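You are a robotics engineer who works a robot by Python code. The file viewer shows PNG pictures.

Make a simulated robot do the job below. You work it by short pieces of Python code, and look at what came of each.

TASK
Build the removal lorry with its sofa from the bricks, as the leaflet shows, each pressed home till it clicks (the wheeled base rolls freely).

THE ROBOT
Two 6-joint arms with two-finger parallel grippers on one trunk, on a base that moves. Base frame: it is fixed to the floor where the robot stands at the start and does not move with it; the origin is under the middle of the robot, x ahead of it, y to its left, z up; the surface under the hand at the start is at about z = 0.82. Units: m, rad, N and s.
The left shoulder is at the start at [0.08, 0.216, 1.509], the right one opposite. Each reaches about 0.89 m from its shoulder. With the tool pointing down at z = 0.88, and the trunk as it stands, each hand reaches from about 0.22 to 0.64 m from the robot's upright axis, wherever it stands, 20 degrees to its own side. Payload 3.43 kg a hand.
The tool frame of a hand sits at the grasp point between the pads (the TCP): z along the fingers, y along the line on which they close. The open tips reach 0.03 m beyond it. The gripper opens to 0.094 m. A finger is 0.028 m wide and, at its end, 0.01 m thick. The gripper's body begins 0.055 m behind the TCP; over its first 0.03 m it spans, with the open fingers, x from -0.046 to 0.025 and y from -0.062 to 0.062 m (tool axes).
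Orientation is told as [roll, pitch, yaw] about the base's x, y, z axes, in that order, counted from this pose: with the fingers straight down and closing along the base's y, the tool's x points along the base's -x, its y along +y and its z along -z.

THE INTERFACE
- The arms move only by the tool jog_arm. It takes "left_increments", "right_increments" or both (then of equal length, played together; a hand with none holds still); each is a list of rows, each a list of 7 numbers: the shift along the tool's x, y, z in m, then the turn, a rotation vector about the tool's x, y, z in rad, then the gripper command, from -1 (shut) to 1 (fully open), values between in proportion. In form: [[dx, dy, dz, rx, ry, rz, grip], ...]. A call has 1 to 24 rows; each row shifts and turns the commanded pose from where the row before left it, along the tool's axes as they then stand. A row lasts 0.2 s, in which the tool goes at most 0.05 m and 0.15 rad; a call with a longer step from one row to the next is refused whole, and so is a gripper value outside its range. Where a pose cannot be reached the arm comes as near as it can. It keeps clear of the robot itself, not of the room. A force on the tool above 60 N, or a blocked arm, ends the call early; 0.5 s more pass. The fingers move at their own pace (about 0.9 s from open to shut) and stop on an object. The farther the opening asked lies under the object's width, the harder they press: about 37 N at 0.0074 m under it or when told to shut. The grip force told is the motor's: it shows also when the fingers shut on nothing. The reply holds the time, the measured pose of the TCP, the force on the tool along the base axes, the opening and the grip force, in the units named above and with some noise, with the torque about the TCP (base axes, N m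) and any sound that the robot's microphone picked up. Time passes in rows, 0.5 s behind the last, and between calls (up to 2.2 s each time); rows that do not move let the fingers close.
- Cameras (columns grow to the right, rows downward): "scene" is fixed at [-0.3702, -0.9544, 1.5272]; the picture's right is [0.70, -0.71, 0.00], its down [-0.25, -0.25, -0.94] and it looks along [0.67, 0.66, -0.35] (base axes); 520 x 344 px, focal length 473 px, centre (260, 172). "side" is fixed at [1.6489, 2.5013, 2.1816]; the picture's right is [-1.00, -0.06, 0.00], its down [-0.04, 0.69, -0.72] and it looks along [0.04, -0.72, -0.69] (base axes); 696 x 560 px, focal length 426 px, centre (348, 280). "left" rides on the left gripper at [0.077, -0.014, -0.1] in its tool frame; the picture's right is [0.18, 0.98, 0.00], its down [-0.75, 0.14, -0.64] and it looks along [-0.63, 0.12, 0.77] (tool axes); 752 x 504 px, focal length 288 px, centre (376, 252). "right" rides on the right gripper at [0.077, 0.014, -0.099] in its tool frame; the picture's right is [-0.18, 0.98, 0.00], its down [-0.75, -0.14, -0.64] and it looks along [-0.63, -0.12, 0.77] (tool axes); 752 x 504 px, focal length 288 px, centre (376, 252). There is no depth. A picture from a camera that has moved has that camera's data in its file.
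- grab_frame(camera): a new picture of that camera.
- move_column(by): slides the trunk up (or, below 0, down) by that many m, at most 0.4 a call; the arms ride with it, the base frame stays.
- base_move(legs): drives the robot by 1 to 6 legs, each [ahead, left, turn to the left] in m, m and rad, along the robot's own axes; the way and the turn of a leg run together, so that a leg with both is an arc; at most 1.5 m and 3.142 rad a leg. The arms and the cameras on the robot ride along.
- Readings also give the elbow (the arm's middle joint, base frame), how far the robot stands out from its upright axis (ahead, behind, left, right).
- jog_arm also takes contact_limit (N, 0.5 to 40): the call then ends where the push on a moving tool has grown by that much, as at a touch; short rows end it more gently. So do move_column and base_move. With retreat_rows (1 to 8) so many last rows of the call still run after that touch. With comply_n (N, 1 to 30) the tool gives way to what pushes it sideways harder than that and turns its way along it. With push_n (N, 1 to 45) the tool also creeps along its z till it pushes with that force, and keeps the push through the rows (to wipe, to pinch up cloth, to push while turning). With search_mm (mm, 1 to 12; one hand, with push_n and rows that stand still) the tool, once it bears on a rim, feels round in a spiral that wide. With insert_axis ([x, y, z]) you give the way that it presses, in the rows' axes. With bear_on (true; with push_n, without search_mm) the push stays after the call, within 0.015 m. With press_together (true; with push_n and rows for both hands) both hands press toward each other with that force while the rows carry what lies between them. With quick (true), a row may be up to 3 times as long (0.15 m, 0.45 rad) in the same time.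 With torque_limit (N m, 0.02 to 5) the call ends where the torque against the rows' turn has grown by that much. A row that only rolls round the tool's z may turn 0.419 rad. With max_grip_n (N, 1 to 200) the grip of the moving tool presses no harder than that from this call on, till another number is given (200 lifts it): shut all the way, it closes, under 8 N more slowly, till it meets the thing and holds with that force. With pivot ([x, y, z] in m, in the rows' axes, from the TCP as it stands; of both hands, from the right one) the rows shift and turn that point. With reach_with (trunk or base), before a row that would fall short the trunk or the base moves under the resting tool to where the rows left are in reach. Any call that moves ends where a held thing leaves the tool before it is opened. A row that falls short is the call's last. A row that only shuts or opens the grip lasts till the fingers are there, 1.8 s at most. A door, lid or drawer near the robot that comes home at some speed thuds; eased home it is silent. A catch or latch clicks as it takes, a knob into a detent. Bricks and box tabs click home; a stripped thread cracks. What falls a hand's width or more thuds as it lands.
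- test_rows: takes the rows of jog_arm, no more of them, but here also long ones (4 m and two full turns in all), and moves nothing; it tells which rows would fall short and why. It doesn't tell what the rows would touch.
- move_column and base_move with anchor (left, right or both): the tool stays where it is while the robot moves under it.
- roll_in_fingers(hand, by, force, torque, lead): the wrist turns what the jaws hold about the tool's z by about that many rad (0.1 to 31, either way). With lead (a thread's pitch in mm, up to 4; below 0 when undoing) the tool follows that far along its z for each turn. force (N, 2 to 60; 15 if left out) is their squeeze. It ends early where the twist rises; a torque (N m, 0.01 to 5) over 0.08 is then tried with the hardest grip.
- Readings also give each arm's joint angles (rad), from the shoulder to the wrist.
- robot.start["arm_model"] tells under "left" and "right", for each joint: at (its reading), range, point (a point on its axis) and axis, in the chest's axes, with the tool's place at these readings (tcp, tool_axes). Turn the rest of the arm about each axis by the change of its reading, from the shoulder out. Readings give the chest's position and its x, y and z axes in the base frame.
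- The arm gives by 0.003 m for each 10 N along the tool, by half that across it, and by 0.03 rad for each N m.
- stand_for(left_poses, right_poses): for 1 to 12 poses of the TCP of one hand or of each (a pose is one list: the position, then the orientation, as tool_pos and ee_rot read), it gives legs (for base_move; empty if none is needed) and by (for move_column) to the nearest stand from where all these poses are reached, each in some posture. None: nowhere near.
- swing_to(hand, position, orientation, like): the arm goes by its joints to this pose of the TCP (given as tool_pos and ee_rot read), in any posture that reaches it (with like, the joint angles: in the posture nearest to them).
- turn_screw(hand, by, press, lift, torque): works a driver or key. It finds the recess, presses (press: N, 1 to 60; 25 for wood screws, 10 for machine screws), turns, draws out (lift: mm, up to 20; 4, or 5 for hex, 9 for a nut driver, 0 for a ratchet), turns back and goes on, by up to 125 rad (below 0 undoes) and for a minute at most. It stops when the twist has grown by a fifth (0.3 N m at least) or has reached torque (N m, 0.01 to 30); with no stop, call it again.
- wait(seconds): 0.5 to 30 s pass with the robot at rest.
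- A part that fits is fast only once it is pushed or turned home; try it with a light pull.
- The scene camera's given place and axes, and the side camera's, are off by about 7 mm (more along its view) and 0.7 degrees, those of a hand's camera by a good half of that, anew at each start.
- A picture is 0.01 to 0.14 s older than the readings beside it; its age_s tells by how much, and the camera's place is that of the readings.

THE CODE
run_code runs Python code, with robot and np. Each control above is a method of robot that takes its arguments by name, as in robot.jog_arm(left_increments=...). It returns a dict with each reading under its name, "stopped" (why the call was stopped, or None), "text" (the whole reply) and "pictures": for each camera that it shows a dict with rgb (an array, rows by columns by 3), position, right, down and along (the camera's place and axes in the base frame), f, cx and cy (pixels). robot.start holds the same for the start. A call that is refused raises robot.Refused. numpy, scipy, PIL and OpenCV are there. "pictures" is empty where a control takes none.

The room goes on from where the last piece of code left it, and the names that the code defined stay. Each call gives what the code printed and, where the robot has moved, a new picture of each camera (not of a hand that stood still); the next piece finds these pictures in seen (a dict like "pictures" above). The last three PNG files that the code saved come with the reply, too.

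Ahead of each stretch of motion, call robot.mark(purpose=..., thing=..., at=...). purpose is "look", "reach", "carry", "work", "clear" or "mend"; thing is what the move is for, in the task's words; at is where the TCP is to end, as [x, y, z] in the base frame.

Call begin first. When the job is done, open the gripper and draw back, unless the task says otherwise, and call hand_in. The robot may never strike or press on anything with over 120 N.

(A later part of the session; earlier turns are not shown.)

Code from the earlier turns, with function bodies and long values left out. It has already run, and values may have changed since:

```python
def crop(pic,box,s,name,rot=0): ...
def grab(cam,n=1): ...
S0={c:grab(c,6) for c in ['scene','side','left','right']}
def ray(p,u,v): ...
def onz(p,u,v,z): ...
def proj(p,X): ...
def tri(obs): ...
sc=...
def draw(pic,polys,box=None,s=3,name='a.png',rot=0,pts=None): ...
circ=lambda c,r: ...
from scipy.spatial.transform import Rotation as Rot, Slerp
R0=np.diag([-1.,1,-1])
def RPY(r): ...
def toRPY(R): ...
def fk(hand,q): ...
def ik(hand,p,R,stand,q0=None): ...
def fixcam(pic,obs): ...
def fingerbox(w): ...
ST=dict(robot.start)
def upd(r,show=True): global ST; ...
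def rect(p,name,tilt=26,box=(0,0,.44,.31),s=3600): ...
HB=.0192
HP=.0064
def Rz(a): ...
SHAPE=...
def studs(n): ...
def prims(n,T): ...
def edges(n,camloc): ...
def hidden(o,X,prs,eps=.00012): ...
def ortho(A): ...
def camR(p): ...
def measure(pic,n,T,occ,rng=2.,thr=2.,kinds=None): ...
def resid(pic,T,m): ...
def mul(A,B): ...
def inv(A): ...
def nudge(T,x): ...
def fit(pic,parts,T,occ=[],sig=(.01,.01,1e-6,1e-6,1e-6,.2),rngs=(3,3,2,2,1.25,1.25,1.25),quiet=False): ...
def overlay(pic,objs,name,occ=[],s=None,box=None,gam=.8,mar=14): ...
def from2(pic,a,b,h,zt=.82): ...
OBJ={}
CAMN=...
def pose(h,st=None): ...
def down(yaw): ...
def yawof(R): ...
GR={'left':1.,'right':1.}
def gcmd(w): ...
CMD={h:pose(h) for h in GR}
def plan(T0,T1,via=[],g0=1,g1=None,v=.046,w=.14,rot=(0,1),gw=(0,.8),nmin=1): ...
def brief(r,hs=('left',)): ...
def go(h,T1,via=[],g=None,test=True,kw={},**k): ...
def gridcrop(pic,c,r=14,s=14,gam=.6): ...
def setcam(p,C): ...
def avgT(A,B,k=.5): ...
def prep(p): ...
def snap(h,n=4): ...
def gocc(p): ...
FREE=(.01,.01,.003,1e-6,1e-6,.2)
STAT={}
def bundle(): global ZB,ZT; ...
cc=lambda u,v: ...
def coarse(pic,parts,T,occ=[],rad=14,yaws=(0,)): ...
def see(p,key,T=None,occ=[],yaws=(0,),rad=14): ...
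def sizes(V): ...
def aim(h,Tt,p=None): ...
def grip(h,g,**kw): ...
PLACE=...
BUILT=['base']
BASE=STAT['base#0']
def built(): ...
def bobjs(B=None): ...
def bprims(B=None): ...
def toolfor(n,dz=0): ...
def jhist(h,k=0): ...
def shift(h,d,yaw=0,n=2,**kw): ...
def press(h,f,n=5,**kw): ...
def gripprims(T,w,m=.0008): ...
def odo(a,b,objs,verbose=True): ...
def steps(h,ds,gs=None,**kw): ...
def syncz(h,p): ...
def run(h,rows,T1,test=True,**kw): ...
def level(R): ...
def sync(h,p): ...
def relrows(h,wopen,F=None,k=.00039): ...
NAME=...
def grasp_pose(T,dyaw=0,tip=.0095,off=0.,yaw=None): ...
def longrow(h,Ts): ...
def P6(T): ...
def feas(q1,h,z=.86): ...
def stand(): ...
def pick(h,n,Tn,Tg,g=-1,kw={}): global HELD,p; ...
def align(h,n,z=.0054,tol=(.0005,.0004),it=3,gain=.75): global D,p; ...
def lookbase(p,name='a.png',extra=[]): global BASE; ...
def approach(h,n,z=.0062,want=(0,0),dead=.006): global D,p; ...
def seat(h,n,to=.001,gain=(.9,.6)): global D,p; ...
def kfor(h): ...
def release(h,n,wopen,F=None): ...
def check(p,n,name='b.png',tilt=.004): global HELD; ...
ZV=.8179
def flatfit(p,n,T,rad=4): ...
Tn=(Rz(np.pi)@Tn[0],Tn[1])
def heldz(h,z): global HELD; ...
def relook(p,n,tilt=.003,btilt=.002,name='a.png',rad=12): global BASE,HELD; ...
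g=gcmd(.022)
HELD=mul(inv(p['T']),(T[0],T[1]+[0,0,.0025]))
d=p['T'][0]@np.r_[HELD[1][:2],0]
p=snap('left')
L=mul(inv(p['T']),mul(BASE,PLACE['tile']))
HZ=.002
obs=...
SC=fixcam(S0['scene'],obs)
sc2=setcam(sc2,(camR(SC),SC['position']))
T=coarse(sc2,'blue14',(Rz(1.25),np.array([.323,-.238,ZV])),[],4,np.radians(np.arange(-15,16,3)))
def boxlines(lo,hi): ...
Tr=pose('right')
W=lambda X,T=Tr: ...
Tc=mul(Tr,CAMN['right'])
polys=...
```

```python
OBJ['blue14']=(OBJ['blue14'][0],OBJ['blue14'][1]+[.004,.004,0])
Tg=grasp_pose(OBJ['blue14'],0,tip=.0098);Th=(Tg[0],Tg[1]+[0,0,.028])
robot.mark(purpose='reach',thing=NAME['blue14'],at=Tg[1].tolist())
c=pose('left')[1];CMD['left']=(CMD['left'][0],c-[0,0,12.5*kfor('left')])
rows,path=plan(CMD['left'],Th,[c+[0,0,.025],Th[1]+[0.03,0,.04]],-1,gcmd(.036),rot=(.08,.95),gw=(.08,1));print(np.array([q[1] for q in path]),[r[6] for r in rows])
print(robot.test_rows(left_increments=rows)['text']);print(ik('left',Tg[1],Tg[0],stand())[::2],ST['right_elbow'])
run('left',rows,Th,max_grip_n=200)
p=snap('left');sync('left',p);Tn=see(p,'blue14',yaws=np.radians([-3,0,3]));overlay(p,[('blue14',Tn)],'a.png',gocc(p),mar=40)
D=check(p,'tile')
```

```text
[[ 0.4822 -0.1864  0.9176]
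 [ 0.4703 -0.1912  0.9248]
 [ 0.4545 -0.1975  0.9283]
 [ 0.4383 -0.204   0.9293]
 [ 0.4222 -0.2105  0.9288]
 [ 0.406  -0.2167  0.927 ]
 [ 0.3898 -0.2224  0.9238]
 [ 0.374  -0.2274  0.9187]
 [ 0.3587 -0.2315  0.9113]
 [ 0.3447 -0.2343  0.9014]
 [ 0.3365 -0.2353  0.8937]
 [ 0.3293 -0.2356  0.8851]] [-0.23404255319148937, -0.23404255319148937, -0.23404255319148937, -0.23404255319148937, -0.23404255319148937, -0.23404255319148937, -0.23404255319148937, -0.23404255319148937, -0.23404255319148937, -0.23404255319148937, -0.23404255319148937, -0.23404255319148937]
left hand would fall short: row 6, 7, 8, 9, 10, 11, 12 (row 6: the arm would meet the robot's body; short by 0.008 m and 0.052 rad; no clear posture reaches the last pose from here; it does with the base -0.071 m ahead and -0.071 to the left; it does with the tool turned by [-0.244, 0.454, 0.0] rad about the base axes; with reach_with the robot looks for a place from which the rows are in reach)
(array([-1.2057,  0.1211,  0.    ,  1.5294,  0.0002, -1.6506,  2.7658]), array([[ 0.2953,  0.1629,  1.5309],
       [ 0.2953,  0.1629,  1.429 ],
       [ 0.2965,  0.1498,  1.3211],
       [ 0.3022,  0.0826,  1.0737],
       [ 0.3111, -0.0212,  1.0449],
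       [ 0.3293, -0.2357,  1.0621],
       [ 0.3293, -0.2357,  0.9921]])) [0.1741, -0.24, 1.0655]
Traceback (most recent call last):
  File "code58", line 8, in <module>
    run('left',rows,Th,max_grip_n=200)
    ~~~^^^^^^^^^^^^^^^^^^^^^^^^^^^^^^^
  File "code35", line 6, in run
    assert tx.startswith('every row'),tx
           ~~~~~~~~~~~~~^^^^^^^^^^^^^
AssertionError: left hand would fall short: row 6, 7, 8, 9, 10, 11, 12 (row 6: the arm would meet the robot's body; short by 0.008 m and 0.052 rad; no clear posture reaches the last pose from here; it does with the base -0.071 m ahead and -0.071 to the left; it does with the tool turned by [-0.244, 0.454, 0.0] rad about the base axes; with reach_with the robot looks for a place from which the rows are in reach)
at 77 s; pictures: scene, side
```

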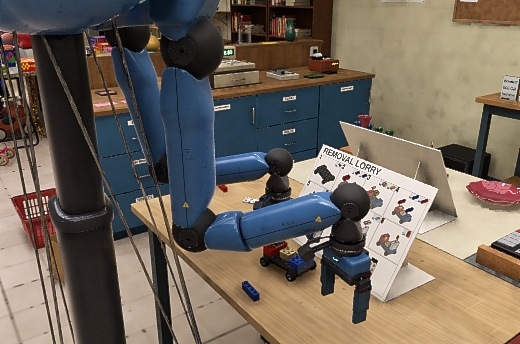

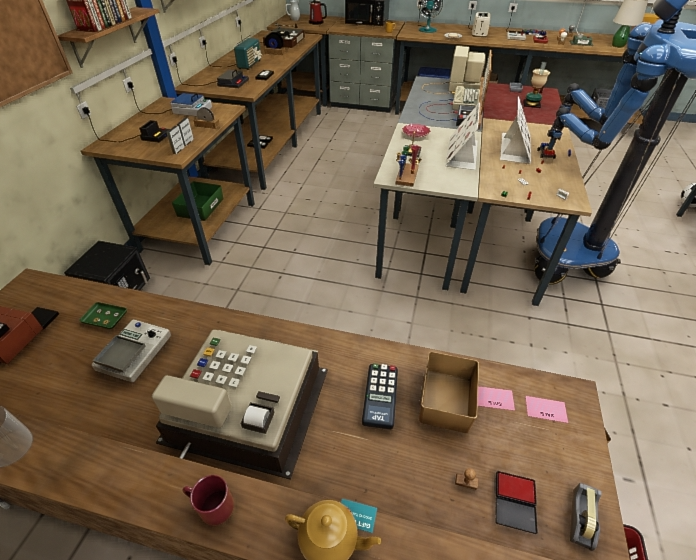

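```python
def rowsto(h,Ts):
    R,t=CMD[h];rows=[]
    for Rn,q in Ts: rows.append([*map(float,R.T@(q-t)),*map(float,Rot.from_matrix(R.T@Rn).as_rotvec()),float(GR[h])]);R,t=Rn,q
    return rows
def test2(TLs,TRs): return robot.test_rows(left_increments=rowsto('left',TLs),right_increments=rowsto('right',TRs))['text']
TLg=grasp_pose(STAT['red14'],-np.pi/2,.0098);TLh=(TLg[0],TLg[1]+[0,0,.028])
def steady(slope,psi,v=-.007,u=0.,h=HB+.0045,dz=0.,B=None):
    B=B or BASE;R=Rz(np.radians(psi))@Rot.from_euler('y',-np.radians(90-slope)).as_matrix()@R0
    c=B[1]+B[0]@[v,-u,HP+h+dz];return (R,c-R@[-.014,0,.0315])
for nm,T in [('across',grasp_pose(OBJ['blue14'],0)),('length',grasp_pose(OBJ['blue14'],-np.pi/2)),('place0',(down(-.045),np.array([.484,-.263,.93]))),('place90',(down(1.525),np.array([.484,-.263,.93])))]:
    print(nm,test2([TLh,TLh],[CMD['right'],T]))
S=stand()
for sl in (12,22):
  for psi in (-20,-10,0,10,20,30,40):
    T=steady(sl,psi);q,e,pts=ik('right',T[1],T[0],S,[0,-.5,0,1.6,-np.sign(psi-3)*1.,-.5,np.sign(psi-3)*1.])
    print(sl,psi,q,round(e,4),'|',test2([TLh]*3,[CMD['right'],(down(-.045),np.array([.484,-.263,.93])),T])[:170],'|',robot.stand_for(right_poses=[P6(T)])['text'].replace('\n',' '))
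```

```text
across right hand would fall short: row 2 (row 2: the arm would meet the robot's body; short by 0.213 m and 1.204 rad; another posture of the arm reaches the last pose; with reach_with the robot looks for a place from which the rows are in reach)
length right hand would fall short: row 2 (row 2: the arm would meet the robot's body; short by 0.214 m and 0.0 rad; another posture of the arm reaches the last pose; with reach_with the robot looks for a place from which the rows are in reach)
place0 every row is in reach
place90 every row is in reach
12 -20 [-1.2025 -0.4638  0.      1.5576  1.627   1.2112 -1.1356] 0.0 | right hand would fall short: row 3 (row 3: the arm would meet the robot's body; short by 0.011 m and 0.157 rad; no clear posture reaches the last pose from here; it does  | legs: [[0.0, 0.075, 0.0]] by: 0.0
12 -10 [-1.0473 -0.5477  0.      1.5954  1.4362  0.9241 -1.0708] 0.0 | every row is in reach | legs: [] by: 0.0
12 0 [-0.6756 -0.6046  0.      1.6148  0.8925  0.505  -0.7396] 0.0 | every row is in reach | legs: [] by: 0.0
12 10 [-0.1099 -0.607   0.      1.6154 -0.8099  0.474   0.6772] 0.0 | every row is in reach | legs: [] by: 0.0
12 20 [ 0.282  -0.5531  0.      1.5974 -1.415   0.8985  1.062 ] 0.0 | every row is in reach | legs: [] by: 0.0
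12 30 [ 0.4489 -0.4705  0.      1.5608 -1.6169  1.1944  1.1332] 0.0 | right hand would fall short: row 3 (row 3: the arm would meet the robot's body; short by 0.014 m and 0.262 rad; no clear posture reaches the last pose from here; it does  | legs: [[0.0, -0.075, 0.0]] by: 0.0
12 40 [ 0.5029 -0.3753  0.      1.5064 -1.7244  1.4022  1.1539] 0.0 | right hand would fall short: row 3 (row 3: the arm would meet the robot's body; short by 0.018 m and 0.367 rad; the last pose is in reach with the trunk moved by 0.05 m;  | legs: [[0.0, -0.075, 0.0]] by: 0.0
22 -20 [-1.1357 -0.5127  0.      1.7279  1.8369  1.1132 -1.3493] 0.0 | right hand would fall short: row 3 (row 3: the arm would meet the robot's body; short by 0.004 m and 0.052 rad; no clear posture reaches the last pose from here; it does  | legs: [[-0.075, 0.0, 0.0]] by: 0.0
22 -10 [-0.9727 -0.5944  0.      1.7634  1.7258  0.7971 -1.3746] 0.0 | every row is in reach | legs: [] by: 0.0
22 0 [-0.6304 -0.648   0.      1.7817  1.4799  0.325  -1.3385] 0.0 | every row is in reach | legs: [] by: 0.0
22 10 [-0.1498 -0.6501  0.      1.7823 -1.441   0.2845  1.3186] 0.0 | every row is in reach | legs: [] by: 0.0
22 20 [ 0.2077 -0.5996  0.      1.7652 -1.7145  0.7692  1.3762] 0.0 | every row is in reach | legs: [] by: 0.0
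22 30 [ 0.3812 -0.5193  0.      1.7309 -1.8303  1.0946  1.3513] 0.0 | right hand would fall short: row 3 (row 3: the arm would meet the robot's body; short by 0.007 m and 0.122 rad; no clear posture reaches the last pose from here; it does  | legs: [[-0.075, 0.0, 0.0]] by: 0.0
22 40 [ 0.4473 -0.4257  0.      1.6803 -1.9008  1.3243  1.3245] 0.0 | right hand would fall short: row 3 (row 3: the arm would meet the robot's body; short by 0.01 m and 0.209 rad; the last pose is in reach with the trunk moved by 0.05 m; w | legs: [[0.0, -0.075, 0.0]] by: 0.0
at 77 s; pictures: scene, side
```

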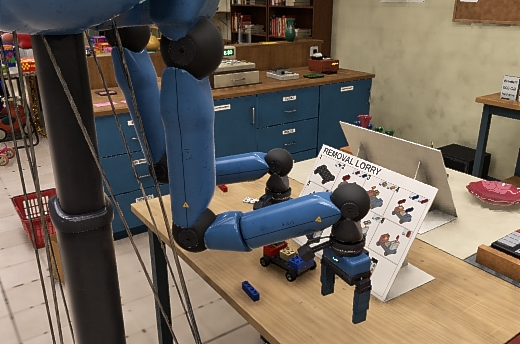

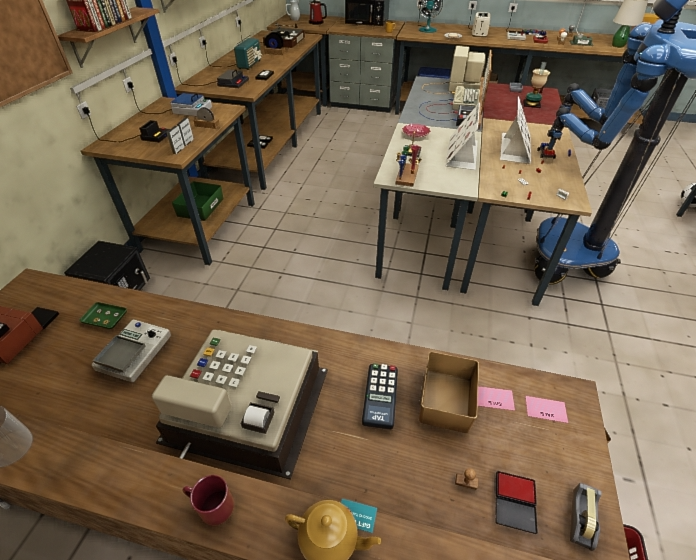

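```python
TLg=grasp_pose(STAT['red14'],0,.0108);TLh=(TLg[0],TLg[1]+[0,0,.028])
TRg=grasp_pose(OBJ['blue14'],0,.0098);TRh=(TRg[0],TRg[1]+[0,0,.030])
c=pose('left')[1]
rl,pl=plan(CMD['left'],TLh,[c+[0,0,.03],c+[.03,.06,.03],TLh[1]+[0,0,.04]],-1,gcmd(.036),rot=(.05,.95),gw=(.03,1))
rr,pr=plan(CMD['right'],TRh,[[.43,-.42,.945],[.42,-.28,.935],TRh[1]+[0,0,.025]],1,gcmd(.04),rot=(.1,.95),nmin=len(rl))
print(len(rl),len(rr));print(np.c_[[q[1] for q in pl],[q[1] for q in pr]])
def run2(rl,rr,TL,TR,**kw):
    tx=robot.test_rows(left_increments=rl,right_increments=rr)['text'];assert tx.startswith('every'),tx
    r=upd(robot.jog_arm(left_increments=rl,right_increments=rr,**kw),False);CMD['left']=TL;CMD['right']=TR;GR['left']=rl[-1][6];GR['right']=rr[-1][6];brief(r,['left','right']);assert not r['stopped'];return r
robot.mark(purpose='reach',thing='blue 1x4 brick (right hand) and red 1x4 brick (left hand)',at=TRg[1].tolist())
run2(rl,rr,TLh,TRh,max_grip_n=200)
pL=snap('left');sync('left',pL);TnL=see(pL,'red14',yaws=np.radians([-2,0,2]));overlay(pL,[('red14',TnL)],'a.png',gocc(pL),mar=40)
pR=snap('right');sync('right',pR);TnR=see(pR,'blue14',yaws=np.radians([-3,0,3]));overlay(pR,[('blue14',TnR)],'b.png',gocc(pR),mar=40)
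```

```text
15 15
[[ 0.4899 -0.1808  0.9216  0.3528 -0.4874  0.9437]
 [ 0.5041 -0.1525  0.9376  0.3727 -0.4671  0.9438]
 [ 0.5236 -0.1126  0.937   0.389  -0.4476  0.9438]
 [ 0.5429 -0.0726  0.9361  0.4034 -0.4268  0.9435]
 [ 0.5623 -0.0327  0.9351  0.415  -0.4043  0.9428]
 [ 0.5816  0.0073  0.9341  0.4228 -0.3802  0.9418]
 [ 0.6009  0.0473  0.9331  0.4252 -0.355   0.9404]
 [ 0.6202  0.0873  0.9321  0.4226 -0.3299  0.9383]
 [ 0.6394  0.1272  0.9308  0.4161 -0.3056  0.9355]
 [ 0.6587  0.1672  0.9287  0.4046 -0.2834  0.9317]
 [ 0.6779  0.2071  0.9253  0.3874 -0.2656  0.9269]
 [ 0.6971  0.2468  0.92    0.3659 -0.2535  0.9211]
 [ 0.7159  0.2858  0.9105  0.3448 -0.2432  0.9117]
 [ 0.727   0.3089  0.8977  0.3325 -0.2372  0.8994]
 [ 0.7295  0.3141  0.8861  0.3293 -0.2356  0.8871]]
left t 80.4 pos [0.7312, 0.3169, 0.8873] rot [0.0, 0.001, 1.217] F [0.2, 0.2, -0.4] M [-0.02, -0.02, 0.0] w 0.036 0.1 | cmd [0.7295 0.3141 0.8861] [0.     0.     1.2166] chest z 1.4283
right t 80.4 pos [0.3299, -0.2336, 0.887] rot [0.001, -0.002, 1.276] F [0.5, 0.2, -1.0] M [-0.04, 0.0, -0.02] w 0.0399 0.0 | cmd [ 0.3293 -0.2356  0.8871] [0.     0.     1.2799] chest z 1.4283
  stopped: None | ["left joints allow a turn about the tool's z of: [3.84, -2.094]", "right joints allow a turn about the tool's z of: [4.014, -1.745]"]
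['red14'] n 434 / 454 med 0.23 pos [0.7269 0.3157 0.8185] rpy deg [-0.  -0.  69.8]
['blue14'] n 442 / 453 med 0.25 pos [ 0.3291 -0.2362  0.8168] rpy deg [-0.    0.   73.74]
at 80 s; pictures: scene, right, left, side, a.png, b.png
```

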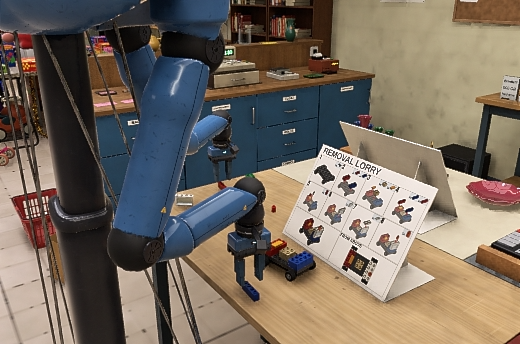

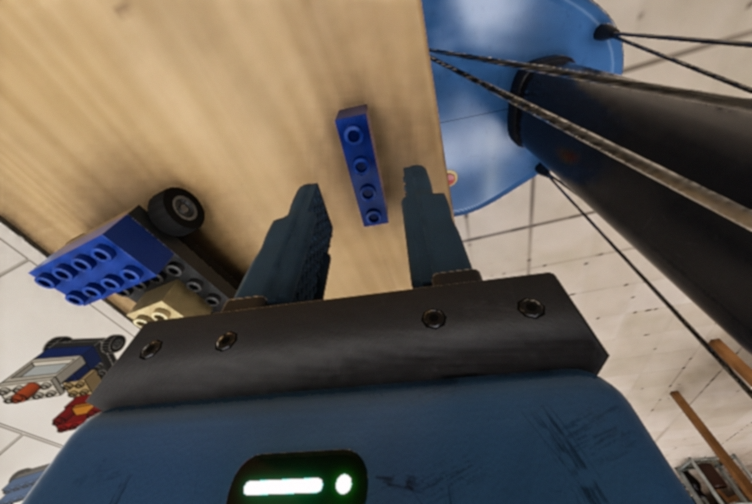

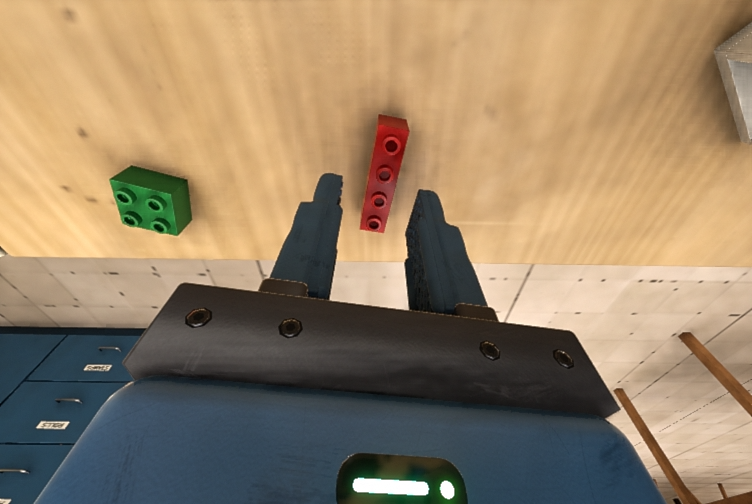

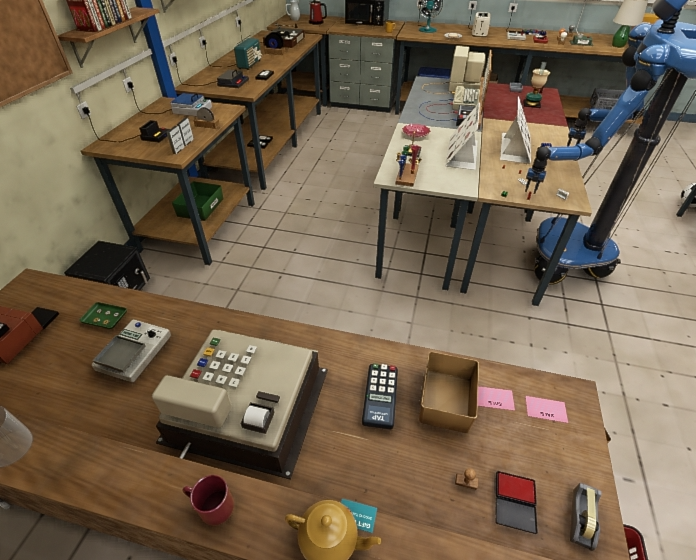

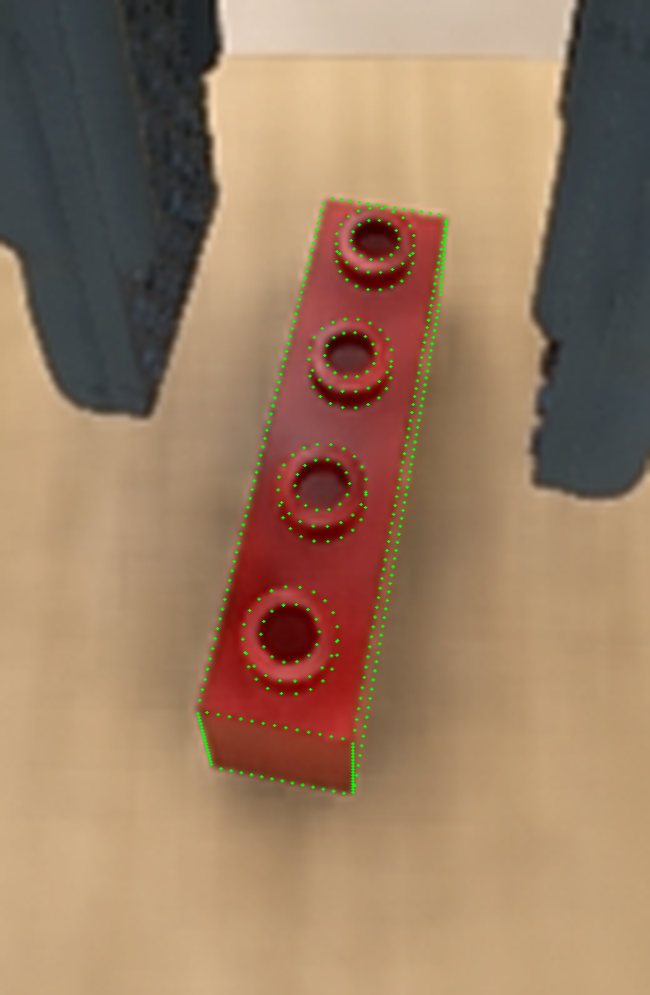

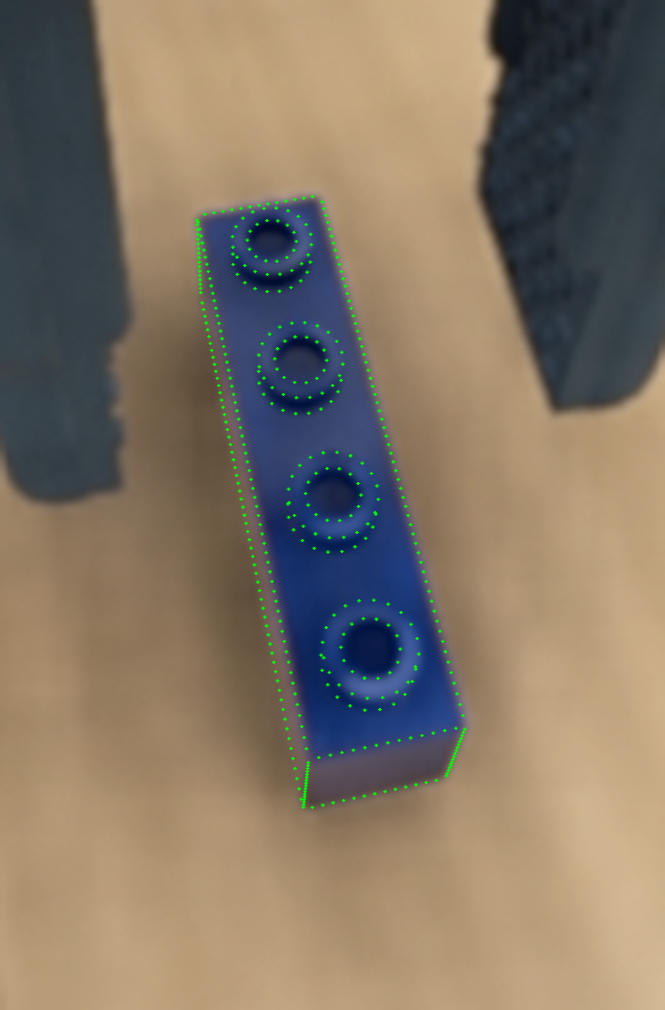

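```python
def descend(h,Tg,nmin=1):
    T=aim(h,Tg);T=(level(T[0]),T[1]);return plan(CMD[h],T,[np.r_[T[1][:2],CMD[h][1][2]-.004]],GR[h],v=.025,nmin=nmin)[0],T
rl,TL=descend('left',grasp_pose(TnL,0,.0113),3);rr,TR=descend('right',grasp_pose(TnR,0,.0095),3)
run2(rl,rr,TL,TR)
HH={};Ls={}
for h,n,Tn in [('left','red14',TnL),('right','blue14',TnR)]:
    p=snap(h);T2=see(p,n,Tn);Ls[h]=mul(inv(p['T']),T2);print('in tool',Ls[h][1]*1000);assert np.linalg.norm(T2[1]-Tn[1])<.004
assert Ls['left'][1][2]>.0392 and Ls['right'][1][2]>.0375
run2([[0,0,0,0,0,0,-1]],[[0,0,0,0,0,0,-1]],TL,TR)
for h,n in [('left','red14'),('right','blue14')]:
    p=snap(h);sync(h,p);T2=mul(p['T'],(Ls[h][0],Ls[h][1]*[1,0,1]));T2=(Rz(yawof(T2[0])),T2[1])
    T2,M=fit(p,n,coarse(p,n,T2,gocc(p),4),gocc(p),FREE);HH[h]=mul(inv(p['T']),T2);print('in tool',HH[h][1]*1000)
HELD=HH['right'];Th=toolfor('blue14',.014)
robot.mark(purpose='carry',thing=NAME['blue14'],at=toolfor('blue14')[1].tolist())
c=CMD['right'][1];rows,path=plan(CMD['right'],Th,[c+[0,0,.07],Th[1]+[-.02,0,.02]],-1,rot=(.05,.9));print(np.array([q[1] for q in path]))
run('right',rows,Th)
p=snap('right');sync('right',p);D=relook(p,'blue14')
```

```text
left t 81.5 pos [0.7259, 0.3148, 0.8582] rot [0.0, -0.001, 1.217] F [0.4, 0.1, -0.1] M [0.0, -0.01, -0.01] w 0.036 0.0 | cmd [0.7269 0.3157 0.8586] [0.     0.     1.2175] chest z 1.4283
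right t 81.5 pos [0.3317, -0.2369, 0.8576] rot [0.0, 0.0, 1.284] F [0.3, 0.8, -0.1] M [-0.01, 0.0, -0.01] w 0.0399 0.1 | cmd [ 0.3291 -0.2362  0.8568] [0.     0.     1.2913] chest z 1.4283
  stopped: None | ["left joints allow a turn about the tool's z of: [3.84, -2.094]", "right joints allow a turn about the tool's z of: [4.189, -1.745]"]
['red14'] n 448 / 452 med 0.24 pos [0.7268 0.3153 0.8174] rpy deg [-0.   -0.   69.73]
in tool [-1.0723 -0.6728 40.6541]
['blue14'] n 440 / 453 med 0.25 pos [ 0.3297 -0.2369  0.8178] rpy deg [ 0.   -0.   73.88]
in tool [ 0.1144  1.491  40.4363]
left t 82.4 pos [0.726, 0.3148, 0.8578] rot [0.0, -0.001, 1.217] F [0.2, 1.4, 0.3] M [-0.01, 0.01, -0.04] w 0.0144 37.6 | cmd [0.7269 0.3157 0.8586] [0.     0.     1.2175] chest z 1.4283
right t 82.4 pos [0.3318, -0.2369, 0.8574] rot [0.0, 0.0, 1.284] F [-1.0, -0.1, 0.2] M [0.01, 0.01, 0.02] w 0.0141 36.9 | cmd [ 0.3291 -0.2362  0.8568] [0.     0.     1.2913] chest z 1.4283
  stopped: None | ['left_mean force: [0.0, -0.14, 0.07]', 'right_mean force: [0.0, -0.03, -0.08]', "left joints allow a turn about the tool's z of: [3.84, -2.094]", "right joints allow a turn about the tool's z of: [4.189, -1.745]"]
['red14'] n 282 / 294 med 0.25 pos [0.7261 0.3155 0.8174] rpy deg [-0.   -0.   69.64]
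in tool [-1.0129  0.1561 40.2003]
['blue14'] n 250 / 258 med 0.24 pos [ 0.3314 -0.2373  0.8173] rpy deg [ 0.   -0.   73.66]
in tool [ 0.0114 -0.2098 40.694 ]
[[ 0.332  -0.2374  0.8724]
 [ 0.3349 -0.238   0.8877]
 [ 0.342  -0.2393  0.9044]
 [ 0.3535 -0.2416  0.9184]
 [ 0.3685 -0.2446  0.9282]
 [ 0.3855 -0.2479  0.934 ]
 [ 0.4032 -0.2514  0.9368]
 [ 0.4211 -0.2548  0.9382]
 [ 0.4391 -0.2579  0.9383]
 [ 0.4571 -0.2607  0.9364]
 [ 0.4723 -0.2626  0.9319]
 [ 0.4837 -0.2633  0.9243]]
right t 85.4 pos [0.4814, -0.2633, 0.9227] rot [0.002, -0.003, -0.048] F [0.3, -0.3, 0.3] M [0.01, 0.01, 0.0] w 0.0141 37.6 | cmd [ 0.4837 -0.2633  0.9243] [-0.0008 -0.0006 -0.0472] chest z 1.4283
  stopped: None | ["right joints allow a turn about the tool's z of: [2.967, -2.967]"]
['base', 'red24', 'blue24', 'tan', 'tile'] n 1810 / 1881 med 0.25 pos [ 0.4859 -0.2211  0.8433] rpy deg [-0.07 -0.01 -2.68]
   HELD [ 0.5113 -0.0673 39.5999] >>> brick vs seat mm [-2.71 -2.26 13.13] deg [ 0.22 -0.14  0.03]
at 85 s; pictures: scene, right, left, side, a.png
```

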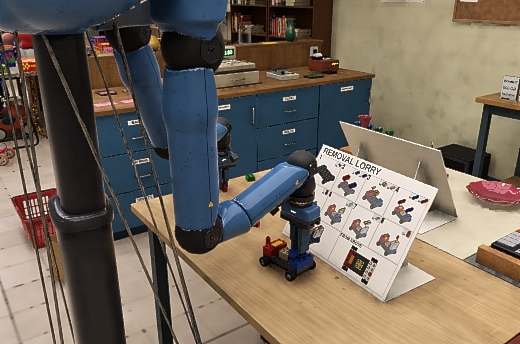

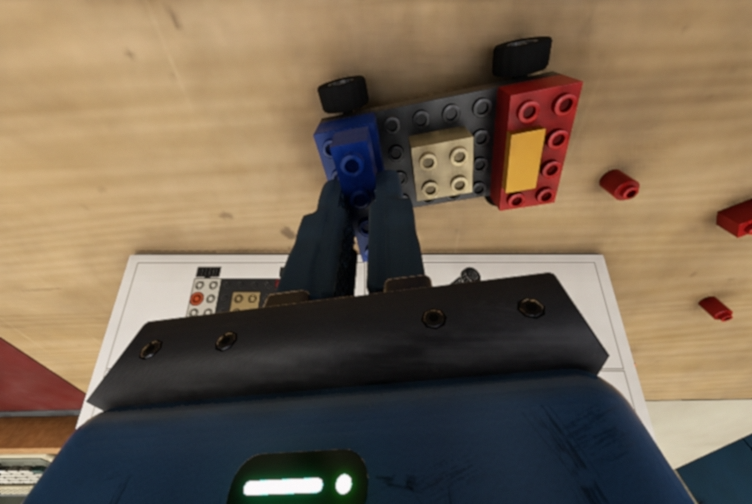

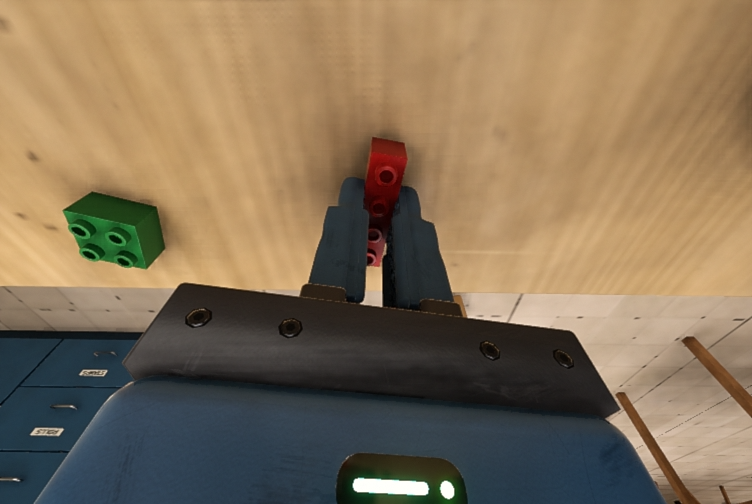

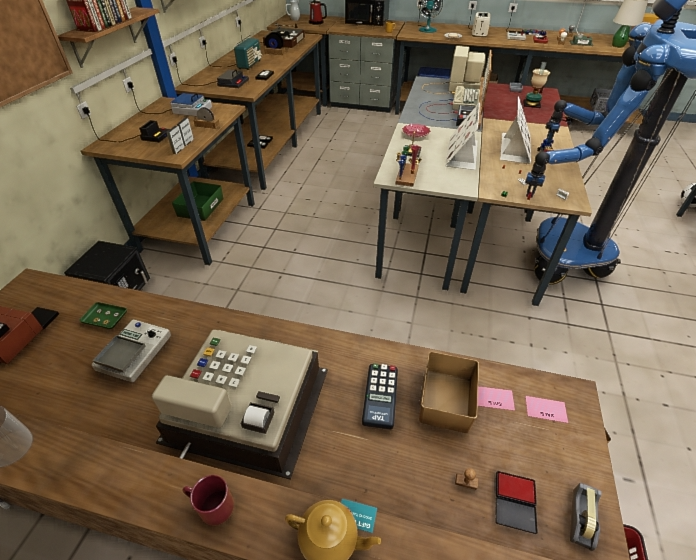

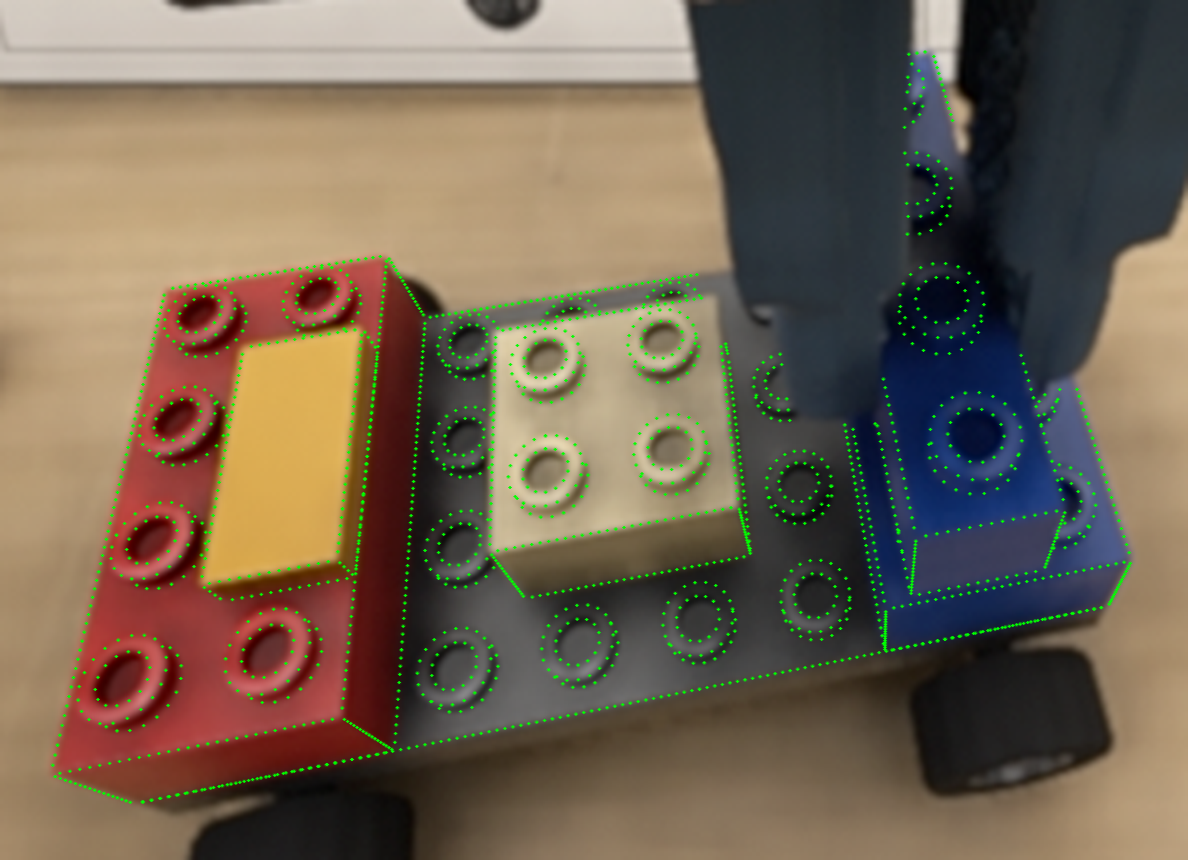

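```python
def relook(p,n,tilt=.003,btilt=.002,name='a.png',rad=12):
    global BASE,HELD
    Tn=mul(p['T'],HELD);g=gocc(p)
    try:
        Tf,_=fit(p,n,Tn,g+bprims(),(.002,.002,HZ or 1e-6,*[tilt if HZ else 1e-6]*2,1e-6 if (SHAPE[n][3] in 'rt' or not HZ) else .02),(2,2,1.25,1.25,1.25),quiet=True)
    except Exception as e: Tf=Tn
    if HZ: Tn=Tf;HELD=mul(inv(p['T']),Tn)
    oc=g+prims(n,Tn)+OTHER()
    BASE,M=fit(p,built(),coarse(p,built(),(Rz(yawof(BASE[0])),BASE[1]),oc,rad),oc,(.005,.005,.002,btilt,btilt,.05),(3,2,2,1.25,1.25,1.25))
    D=mul(inv(mul(BASE,PLACE[n])),Tn)
    print('   HELD',(HELD[1]*1000).round(2),'seen',(mul(inv(p['T']),Tf)[1]*1000).round(2),'>>> brick vs seat mm',(D[1]*1000).round(2),'deg',np.degrees(Rot.from_matrix(D[0]).as_rotvec()).round(2))
    overlay(p,bobjs()+[(n,Tn)],name,g+OTHER());return D
OTHER=lambda:[]
def align(h,n,z=.0049,tol=(.00055,.0003),it=4,gain=.7):
    global p,D
    good=lambda:(np.abs(D[1][:2])<tol).all() and D[1][2]<z+.0006
    for i in range(it):
        if good(): return True
        d=-BASE[0]@np.r_[D[1][:2]*gain,0];d[2]=(z-D[1][2])*.8
        steps(h,[d,[0,0,0]]);p=snap(h);D=relook(p,n)
    return good()
def seat(h,n,dz=.004):
    global p,D
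    robot.mark(purpose='work',thing=NAME[n],at=toolfor(n)[1].tolist())
    steps(h,[[0,0,-dz/2]]*2);p=snap(h);D=relook(p,n,btilt=.02)
    return D[1][2]<.0036 and np.abs(D[1][:2]).max()<.0006
HZ=None;HELD=(HH['right'][0],np.array([.00013,-.00015,.0404]))
approach('right','blue14',z=.0058)
if align('right','blue14') and seat('right','blue14'):
    press('right',23,7);p=snap('right');D=relook(p,'blue14',btilt=.02)
```

```text
right t 86.4 pos [0.4851, -0.2625, 0.9168] rot [0.003, -0.001, -0.046] F [0.3, -0.6, -0.4] M [0.0, 0.01, 0.0] w 0.0141 37.1 | cmd [ 0.4844 -0.261   0.9144] [-0.0008 -0.0006 -0.0472] chest z 1.4283
  stopped: None | ["right joints allow a turn about the tool's z of: [2.967, -2.967]"]
['base', 'red24', 'blue24', 'tan', 'tile'] n 1825 / 1886 med 0.25 pos [ 0.4865 -0.2223  0.8434] rpy deg [-0.07  0.04 -2.58]
   HELD [ 0.13 -0.15 40.4 ] seen [ 0.18 -0.26 40.4 ] >>> brick vs seat mm [0.24 0.21 6.54] deg [ 0.19 -0.13  0.07]
right t 86.8 pos [0.4849, -0.2625, 0.9167] rot [0.003, -0.001, -0.046] F [-0.4, -0.4, -0.9] M [0.04, 0.02, 0.01] w 0.0141 36.8 | cmd [ 0.4842 -0.2612  0.9131] [-0.0008 -0.0006 -0.0472] chest z 1.4283
  stopped: None | ["right joints allow a turn about the tool's z of: [2.967, -2.967]"]
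['base', 'red24', 'blue24', 'tan', 'tile'] n 1819 / 1883 med 0.25 pos [ 0.4865 -0.2223  0.8436] rpy deg [-0.08  0.01 -2.58]
   HELD [ 0.13 -0.15 40.4 ] seen [ 0.19 -0.25 40.4 ] >>> brick vs seat mm [0.08 0.16 6.35] deg [ 0.2  -0.11  0.06]
right t 87.3 pos [0.4848, -0.2615, 0.9144] rot [0.003, -0.001, -0.046] F [-0.1, -0.2, -0.1] M [-0.02, 0.02, 0.0] w 0.0141 37.1 | cmd [ 0.4841 -0.2613  0.9119] [-0.0008 -0.0006 -0.0472] chest z 1.4283
  stopped: None | ["right joints allow a turn about the tool's z of: [2.967, -2.967]"]
['base', 'red24', 'blue24', 'tan', 'tile'] n 1822 / 1886 med 0.25 pos [ 0.4866 -0.2223  0.8434] rpy deg [-0.06  0.02 -2.57]
   HELD [ 0.13 -0.15 40.4 ] seen [ 0.2  -0.28 40.4 ] >>> brick vs seat mm [0.26 0.16 4.98] deg [ 0.22 -0.12  0.06]
right t 88.0 pos [0.4855, -0.2609, 0.9126] rot [0.0, -0.008, -0.045] F [1.7, 0.8, 5.2] M [-0.02, -0.03, 0.03] w 0.0141 36.7 | cmd [ 0.4841 -0.2613  0.9079] [-0.0008 -0.0006 -0.0472] chest z 1.4284
  stopped: None | ["right joints allow a turn about the tool's z of: [2.967, -2.967]"]
['base', 'red24', 'blue24', 'tan', 'tile'] n 1818 / 1879 med 0.25 pos [ 0.4864 -0.221   0.8439] rpy deg [-0.18 -0.02 -2.45]
   HELD [ 0.13 -0.15 40.4 ] seen [ 0.16 -0.29 40.4 ] >>> brick vs seat mm [ 0.3  -0.03  2.4 ] deg [ 0.23 -0.41 -0.03]
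right t 89.6 pos [0.4854, -0.2617, 0.9088] rot [0.002, -0.002, -0.045] F [0.2, -0.1, 22.6] M [0.05, 0.32, 0.04] w 0.0141 37.1 | cmd [ 0.4841 -0.2613  0.9088] [-0.0008 -0.0006 -0.0472] chest z 1.4273
  stopped: None | ['left_mean force: [0.07, 0.09, -0.15]', 'right_mean force: [0.85, -0.03, 18.14]', "right joints allow a turn about the tool's z of: [2.967, -2.967]", 'heard: click']
['base', 'red24', 'blue24', 'tan', 'tile'] n 1787 / 1872 med 0.25 pos [ 0.4863 -0.222   0.8434] rpy deg [-0.12  0.08 -2.47]
   HELD [ 0.13 -0.15 40.4 ] seen [ 0.14 -0.25 40.4 ] >>> brick vs seat mm [ 0.34 -0.02 -0.8 ] deg [ 0.21 -0.16 -0.03]
at 90 s; pictures: scene, right, side, a.png
```

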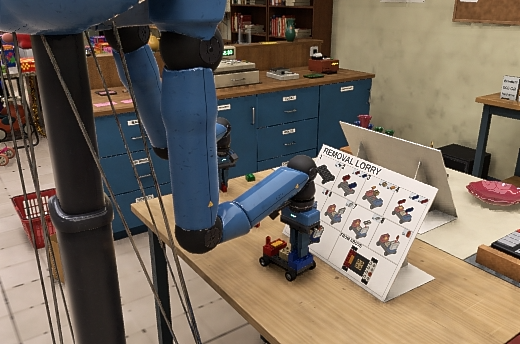

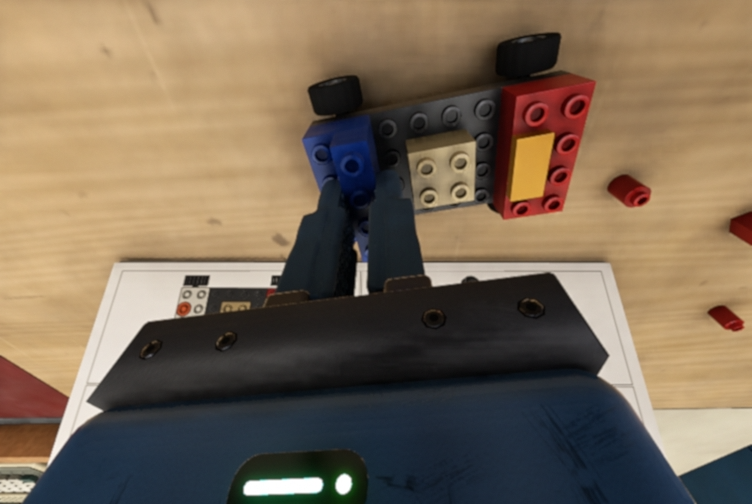

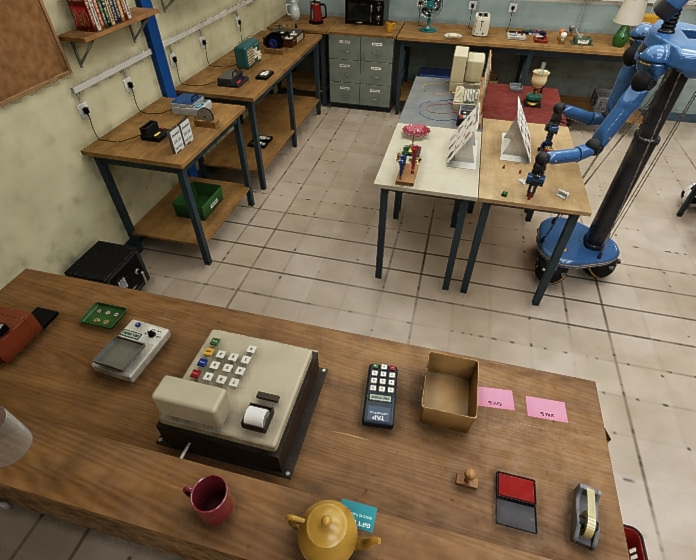

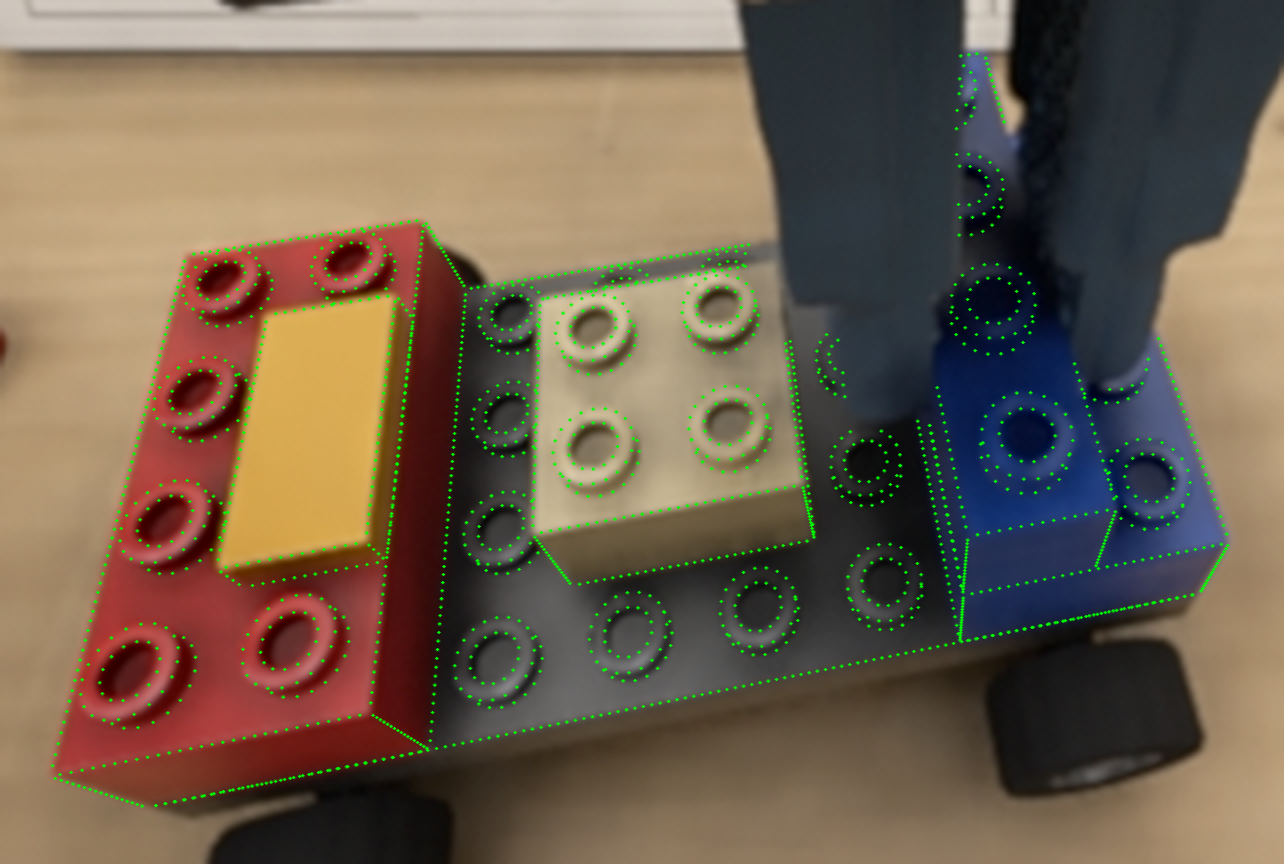

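```python
release('right','blue14',.026)
p=snap('right');sync('right',p);HZ=.002;D=check(p,'blue14');BUILT.append('blue14');BASE=(Rz(yawof(BASE[0])),BASE[1])
def boxpts(lo,hi,s=.004):
    ax=[np.linspace(a,b,max(2,int((b-a)/s)+1)) for a,b in zip(lo,hi)];G=np.stack(np.meshgrid(*ax),-1).reshape(-1,3)
    return G[(np.isclose(G,lo)|np.isclose(G,hi)).any(1)]
def handboxes(h,w):
    B=[]
    for s in (1,-1):
        for t,z0,z1 in [(.0105,-.0,.0318),(.0175,-.03,.007),(.021,-.055,-.022)]:
            a,b=sorted([s*w/2,s*(w/2+t)]);B.append(([-.0145,a,z0],[.0145,b,z1]))
    y=-.015 if h=='left' else .017
    return B+[([-.046,-.062,-.095],[.026,.062,-.052]),([-.04,-.04,-.245],[.04,.04,-.095]),([.04,y-.02,-.132],[.105,y+.02,-.09])]
def handpts(h,T,w): return np.concatenate([boxpts(a,b,.004 if i<6 else .008) for i,(a,b) in enumerate(handboxes(h,w))])@T[0].T+T[1]
def handprims(h,T,w): return [('b',T[0],T[1]+T[0]@((np.array(a)+b)/2),(np.array(b)-a)/2) for a,b in handboxes(h,w)]
def dist(X,prs):
    m=9
    for pr in prs:
        Y=(X-pr[2])@pr[1]
        q=abs(Y)-pr[3] if pr[0]=='b' else np.c_[np.hypot(Y[:,0],Y[:,1])-pr[3],abs(Y[:,2]-pr[4]/2)-pr[4]/2]
        m=min(m,(np.linalg.norm(np.maximum(q,0),axis=1)+np.minimum(q.max(1),0)).min())
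    return round(m*1000,1)
def dense(T0,path,k=2):
    out=[]
    for T in path: out+=[avgT(T0,T,(i+1)/k) for i in range(k)];T0=T
    return out
TS=steady(12,12,dz=.010);c=CMD['right'][1]
rows,path=plan(CMD['right'],TS,[c+[0,0,.036],[.462,-.24,.945],TS[1]+[0,0,.028]],GR['right'],-1,rot=(.17,.86),gw=(.25,1),v=.02)
S=stand();q=np.array(ST['right_joint angles'])
for T in path:
    q,e,_=ik('right',T[1],T[0],S,q);X=handpts('right',T,.01);print(T[1],q,round(e,4),dist(X,bprims()),X[:,2].min().round(3))
print(robot.test_rows(right_increments=rows)['text'],[r[6] for r in rows])
```

```text
right t 90.8 pos [0.4831, -0.2614, 0.907] rot [0.002, -0.002, -0.045] F [0.2, -0.4, 0.9] M [0.0, 0.0, 0.01] w 0.0263 0.1 | cmd [ 0.4854 -0.2617  0.9088] [ 0.      0.     -0.0472] chest z 1.4295
  stopped: None | ["right joints allow a turn about the tool's z of: [2.967, -2.967]"]
['base', 'red24', 'blue24', 'tan', 'tile'] n 1724 / 1817 med 0.25 pos [ 0.4871 -0.2218  0.8435] rpy deg [-0.05 -0.02 -2.49]
['base', 'red24', 'blue24', 'tan', 'tile'] n 1748 / 1841 med 0.25 pos [ 0.4871 -0.2218  0.8435] rpy deg [-0.06 -0.02 -2.5 ]
   HELD [-1.17 -0.04 37.41] seen [-1.17 -0.04 37.41] >>> brick vs seat mm [-0.06 -0.03  0.16] deg [ 0.08  0.06 -0.08]
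[ 0.4838 -0.2615  0.9154] [-0.2476 -0.1212  0.      1.9803  0.0002 -1.8595  0.0146] 0.0 -3.0 0.884
[ 0.4823 -0.26    0.9297] [-0.2505 -0.1316  0.      2.0358  0.0031 -1.8801  0.0146] 0.0 5.6 0.897
[ 0.4799 -0.2577  0.9376] [-0.2462 -0.2105  0.      2.1256  0.0206 -1.7586 -0.0064] 0.0 11.9 0.904
[ 0.4754 -0.2532  0.9431] [-0.2474 -0.3001  0.      2.1975  0.0395 -1.6087 -0.0248] 0.0 16.2 0.908
[ 0.4694 -0.2473  0.9436] [-0.2536 -0.3985  0.      2.2393  0.0592 -1.4199 -0.0439] 0.0 16.3 0.908
[ 0.4636 -0.242   0.9404] [-0.257  -0.4938  0.      2.2468  0.085  -1.2011 -0.0748] 0.0 13.7 0.905
[ 0.459  -0.2379  0.9345] [-0.2515 -0.5748  0.      2.2206  0.1294 -0.9649 -0.1314] 0.0 11.1 0.9
[ 0.4555 -0.235   0.9272] [-0.2339 -0.635   0.      2.1658  0.2178 -0.7274 -0.2388] 0.0 8.3 0.894
[ 0.4528 -0.2329  0.9194] [-0.2029 -0.6716  0.      2.087   0.4131 -0.5075 -0.4596] 0.0 8.5 0.885
[ 0.4506 -0.2312  0.9113] [-0.158  -0.6841  0.      1.9875  0.8693 -0.3498 -0.9473] 0.0 6.2 0.86
[ 0.449  -0.23    0.9029] [-0.0997 -0.6731  0.      1.8694  1.5829 -0.3497 -1.6983] 0.0 1.1 0.835
[ 0.4479 -0.2291  0.8945] [-0.0333 -0.6402  0.      1.7334  2.0337 -0.5014 -2.191 ] 0.0 0.6 0.811
[ 0.4472 -0.2285  0.8823] [-0.0358 -0.6217  0.      1.6776  2.1018 -0.5205 -2.2667] 0.0 -4.7 0.798
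[ 0.4471 -0.2285  0.8765] [-0.0363 -0.6124  0.      1.6522  2.1262 -0.5284 -2.2946] 0.0 -5.4 0.792
every row is in reach [-0.44680851063829785, -0.44680851063829785, -0.44680851063829785, -1.0, -1.0, -1.0, -1.0, -1.0, -1.0, -1.0, -1.0, -1.0, -1.0, -1.0]
at 91 s; pictures: scene, right, side, b.png
```

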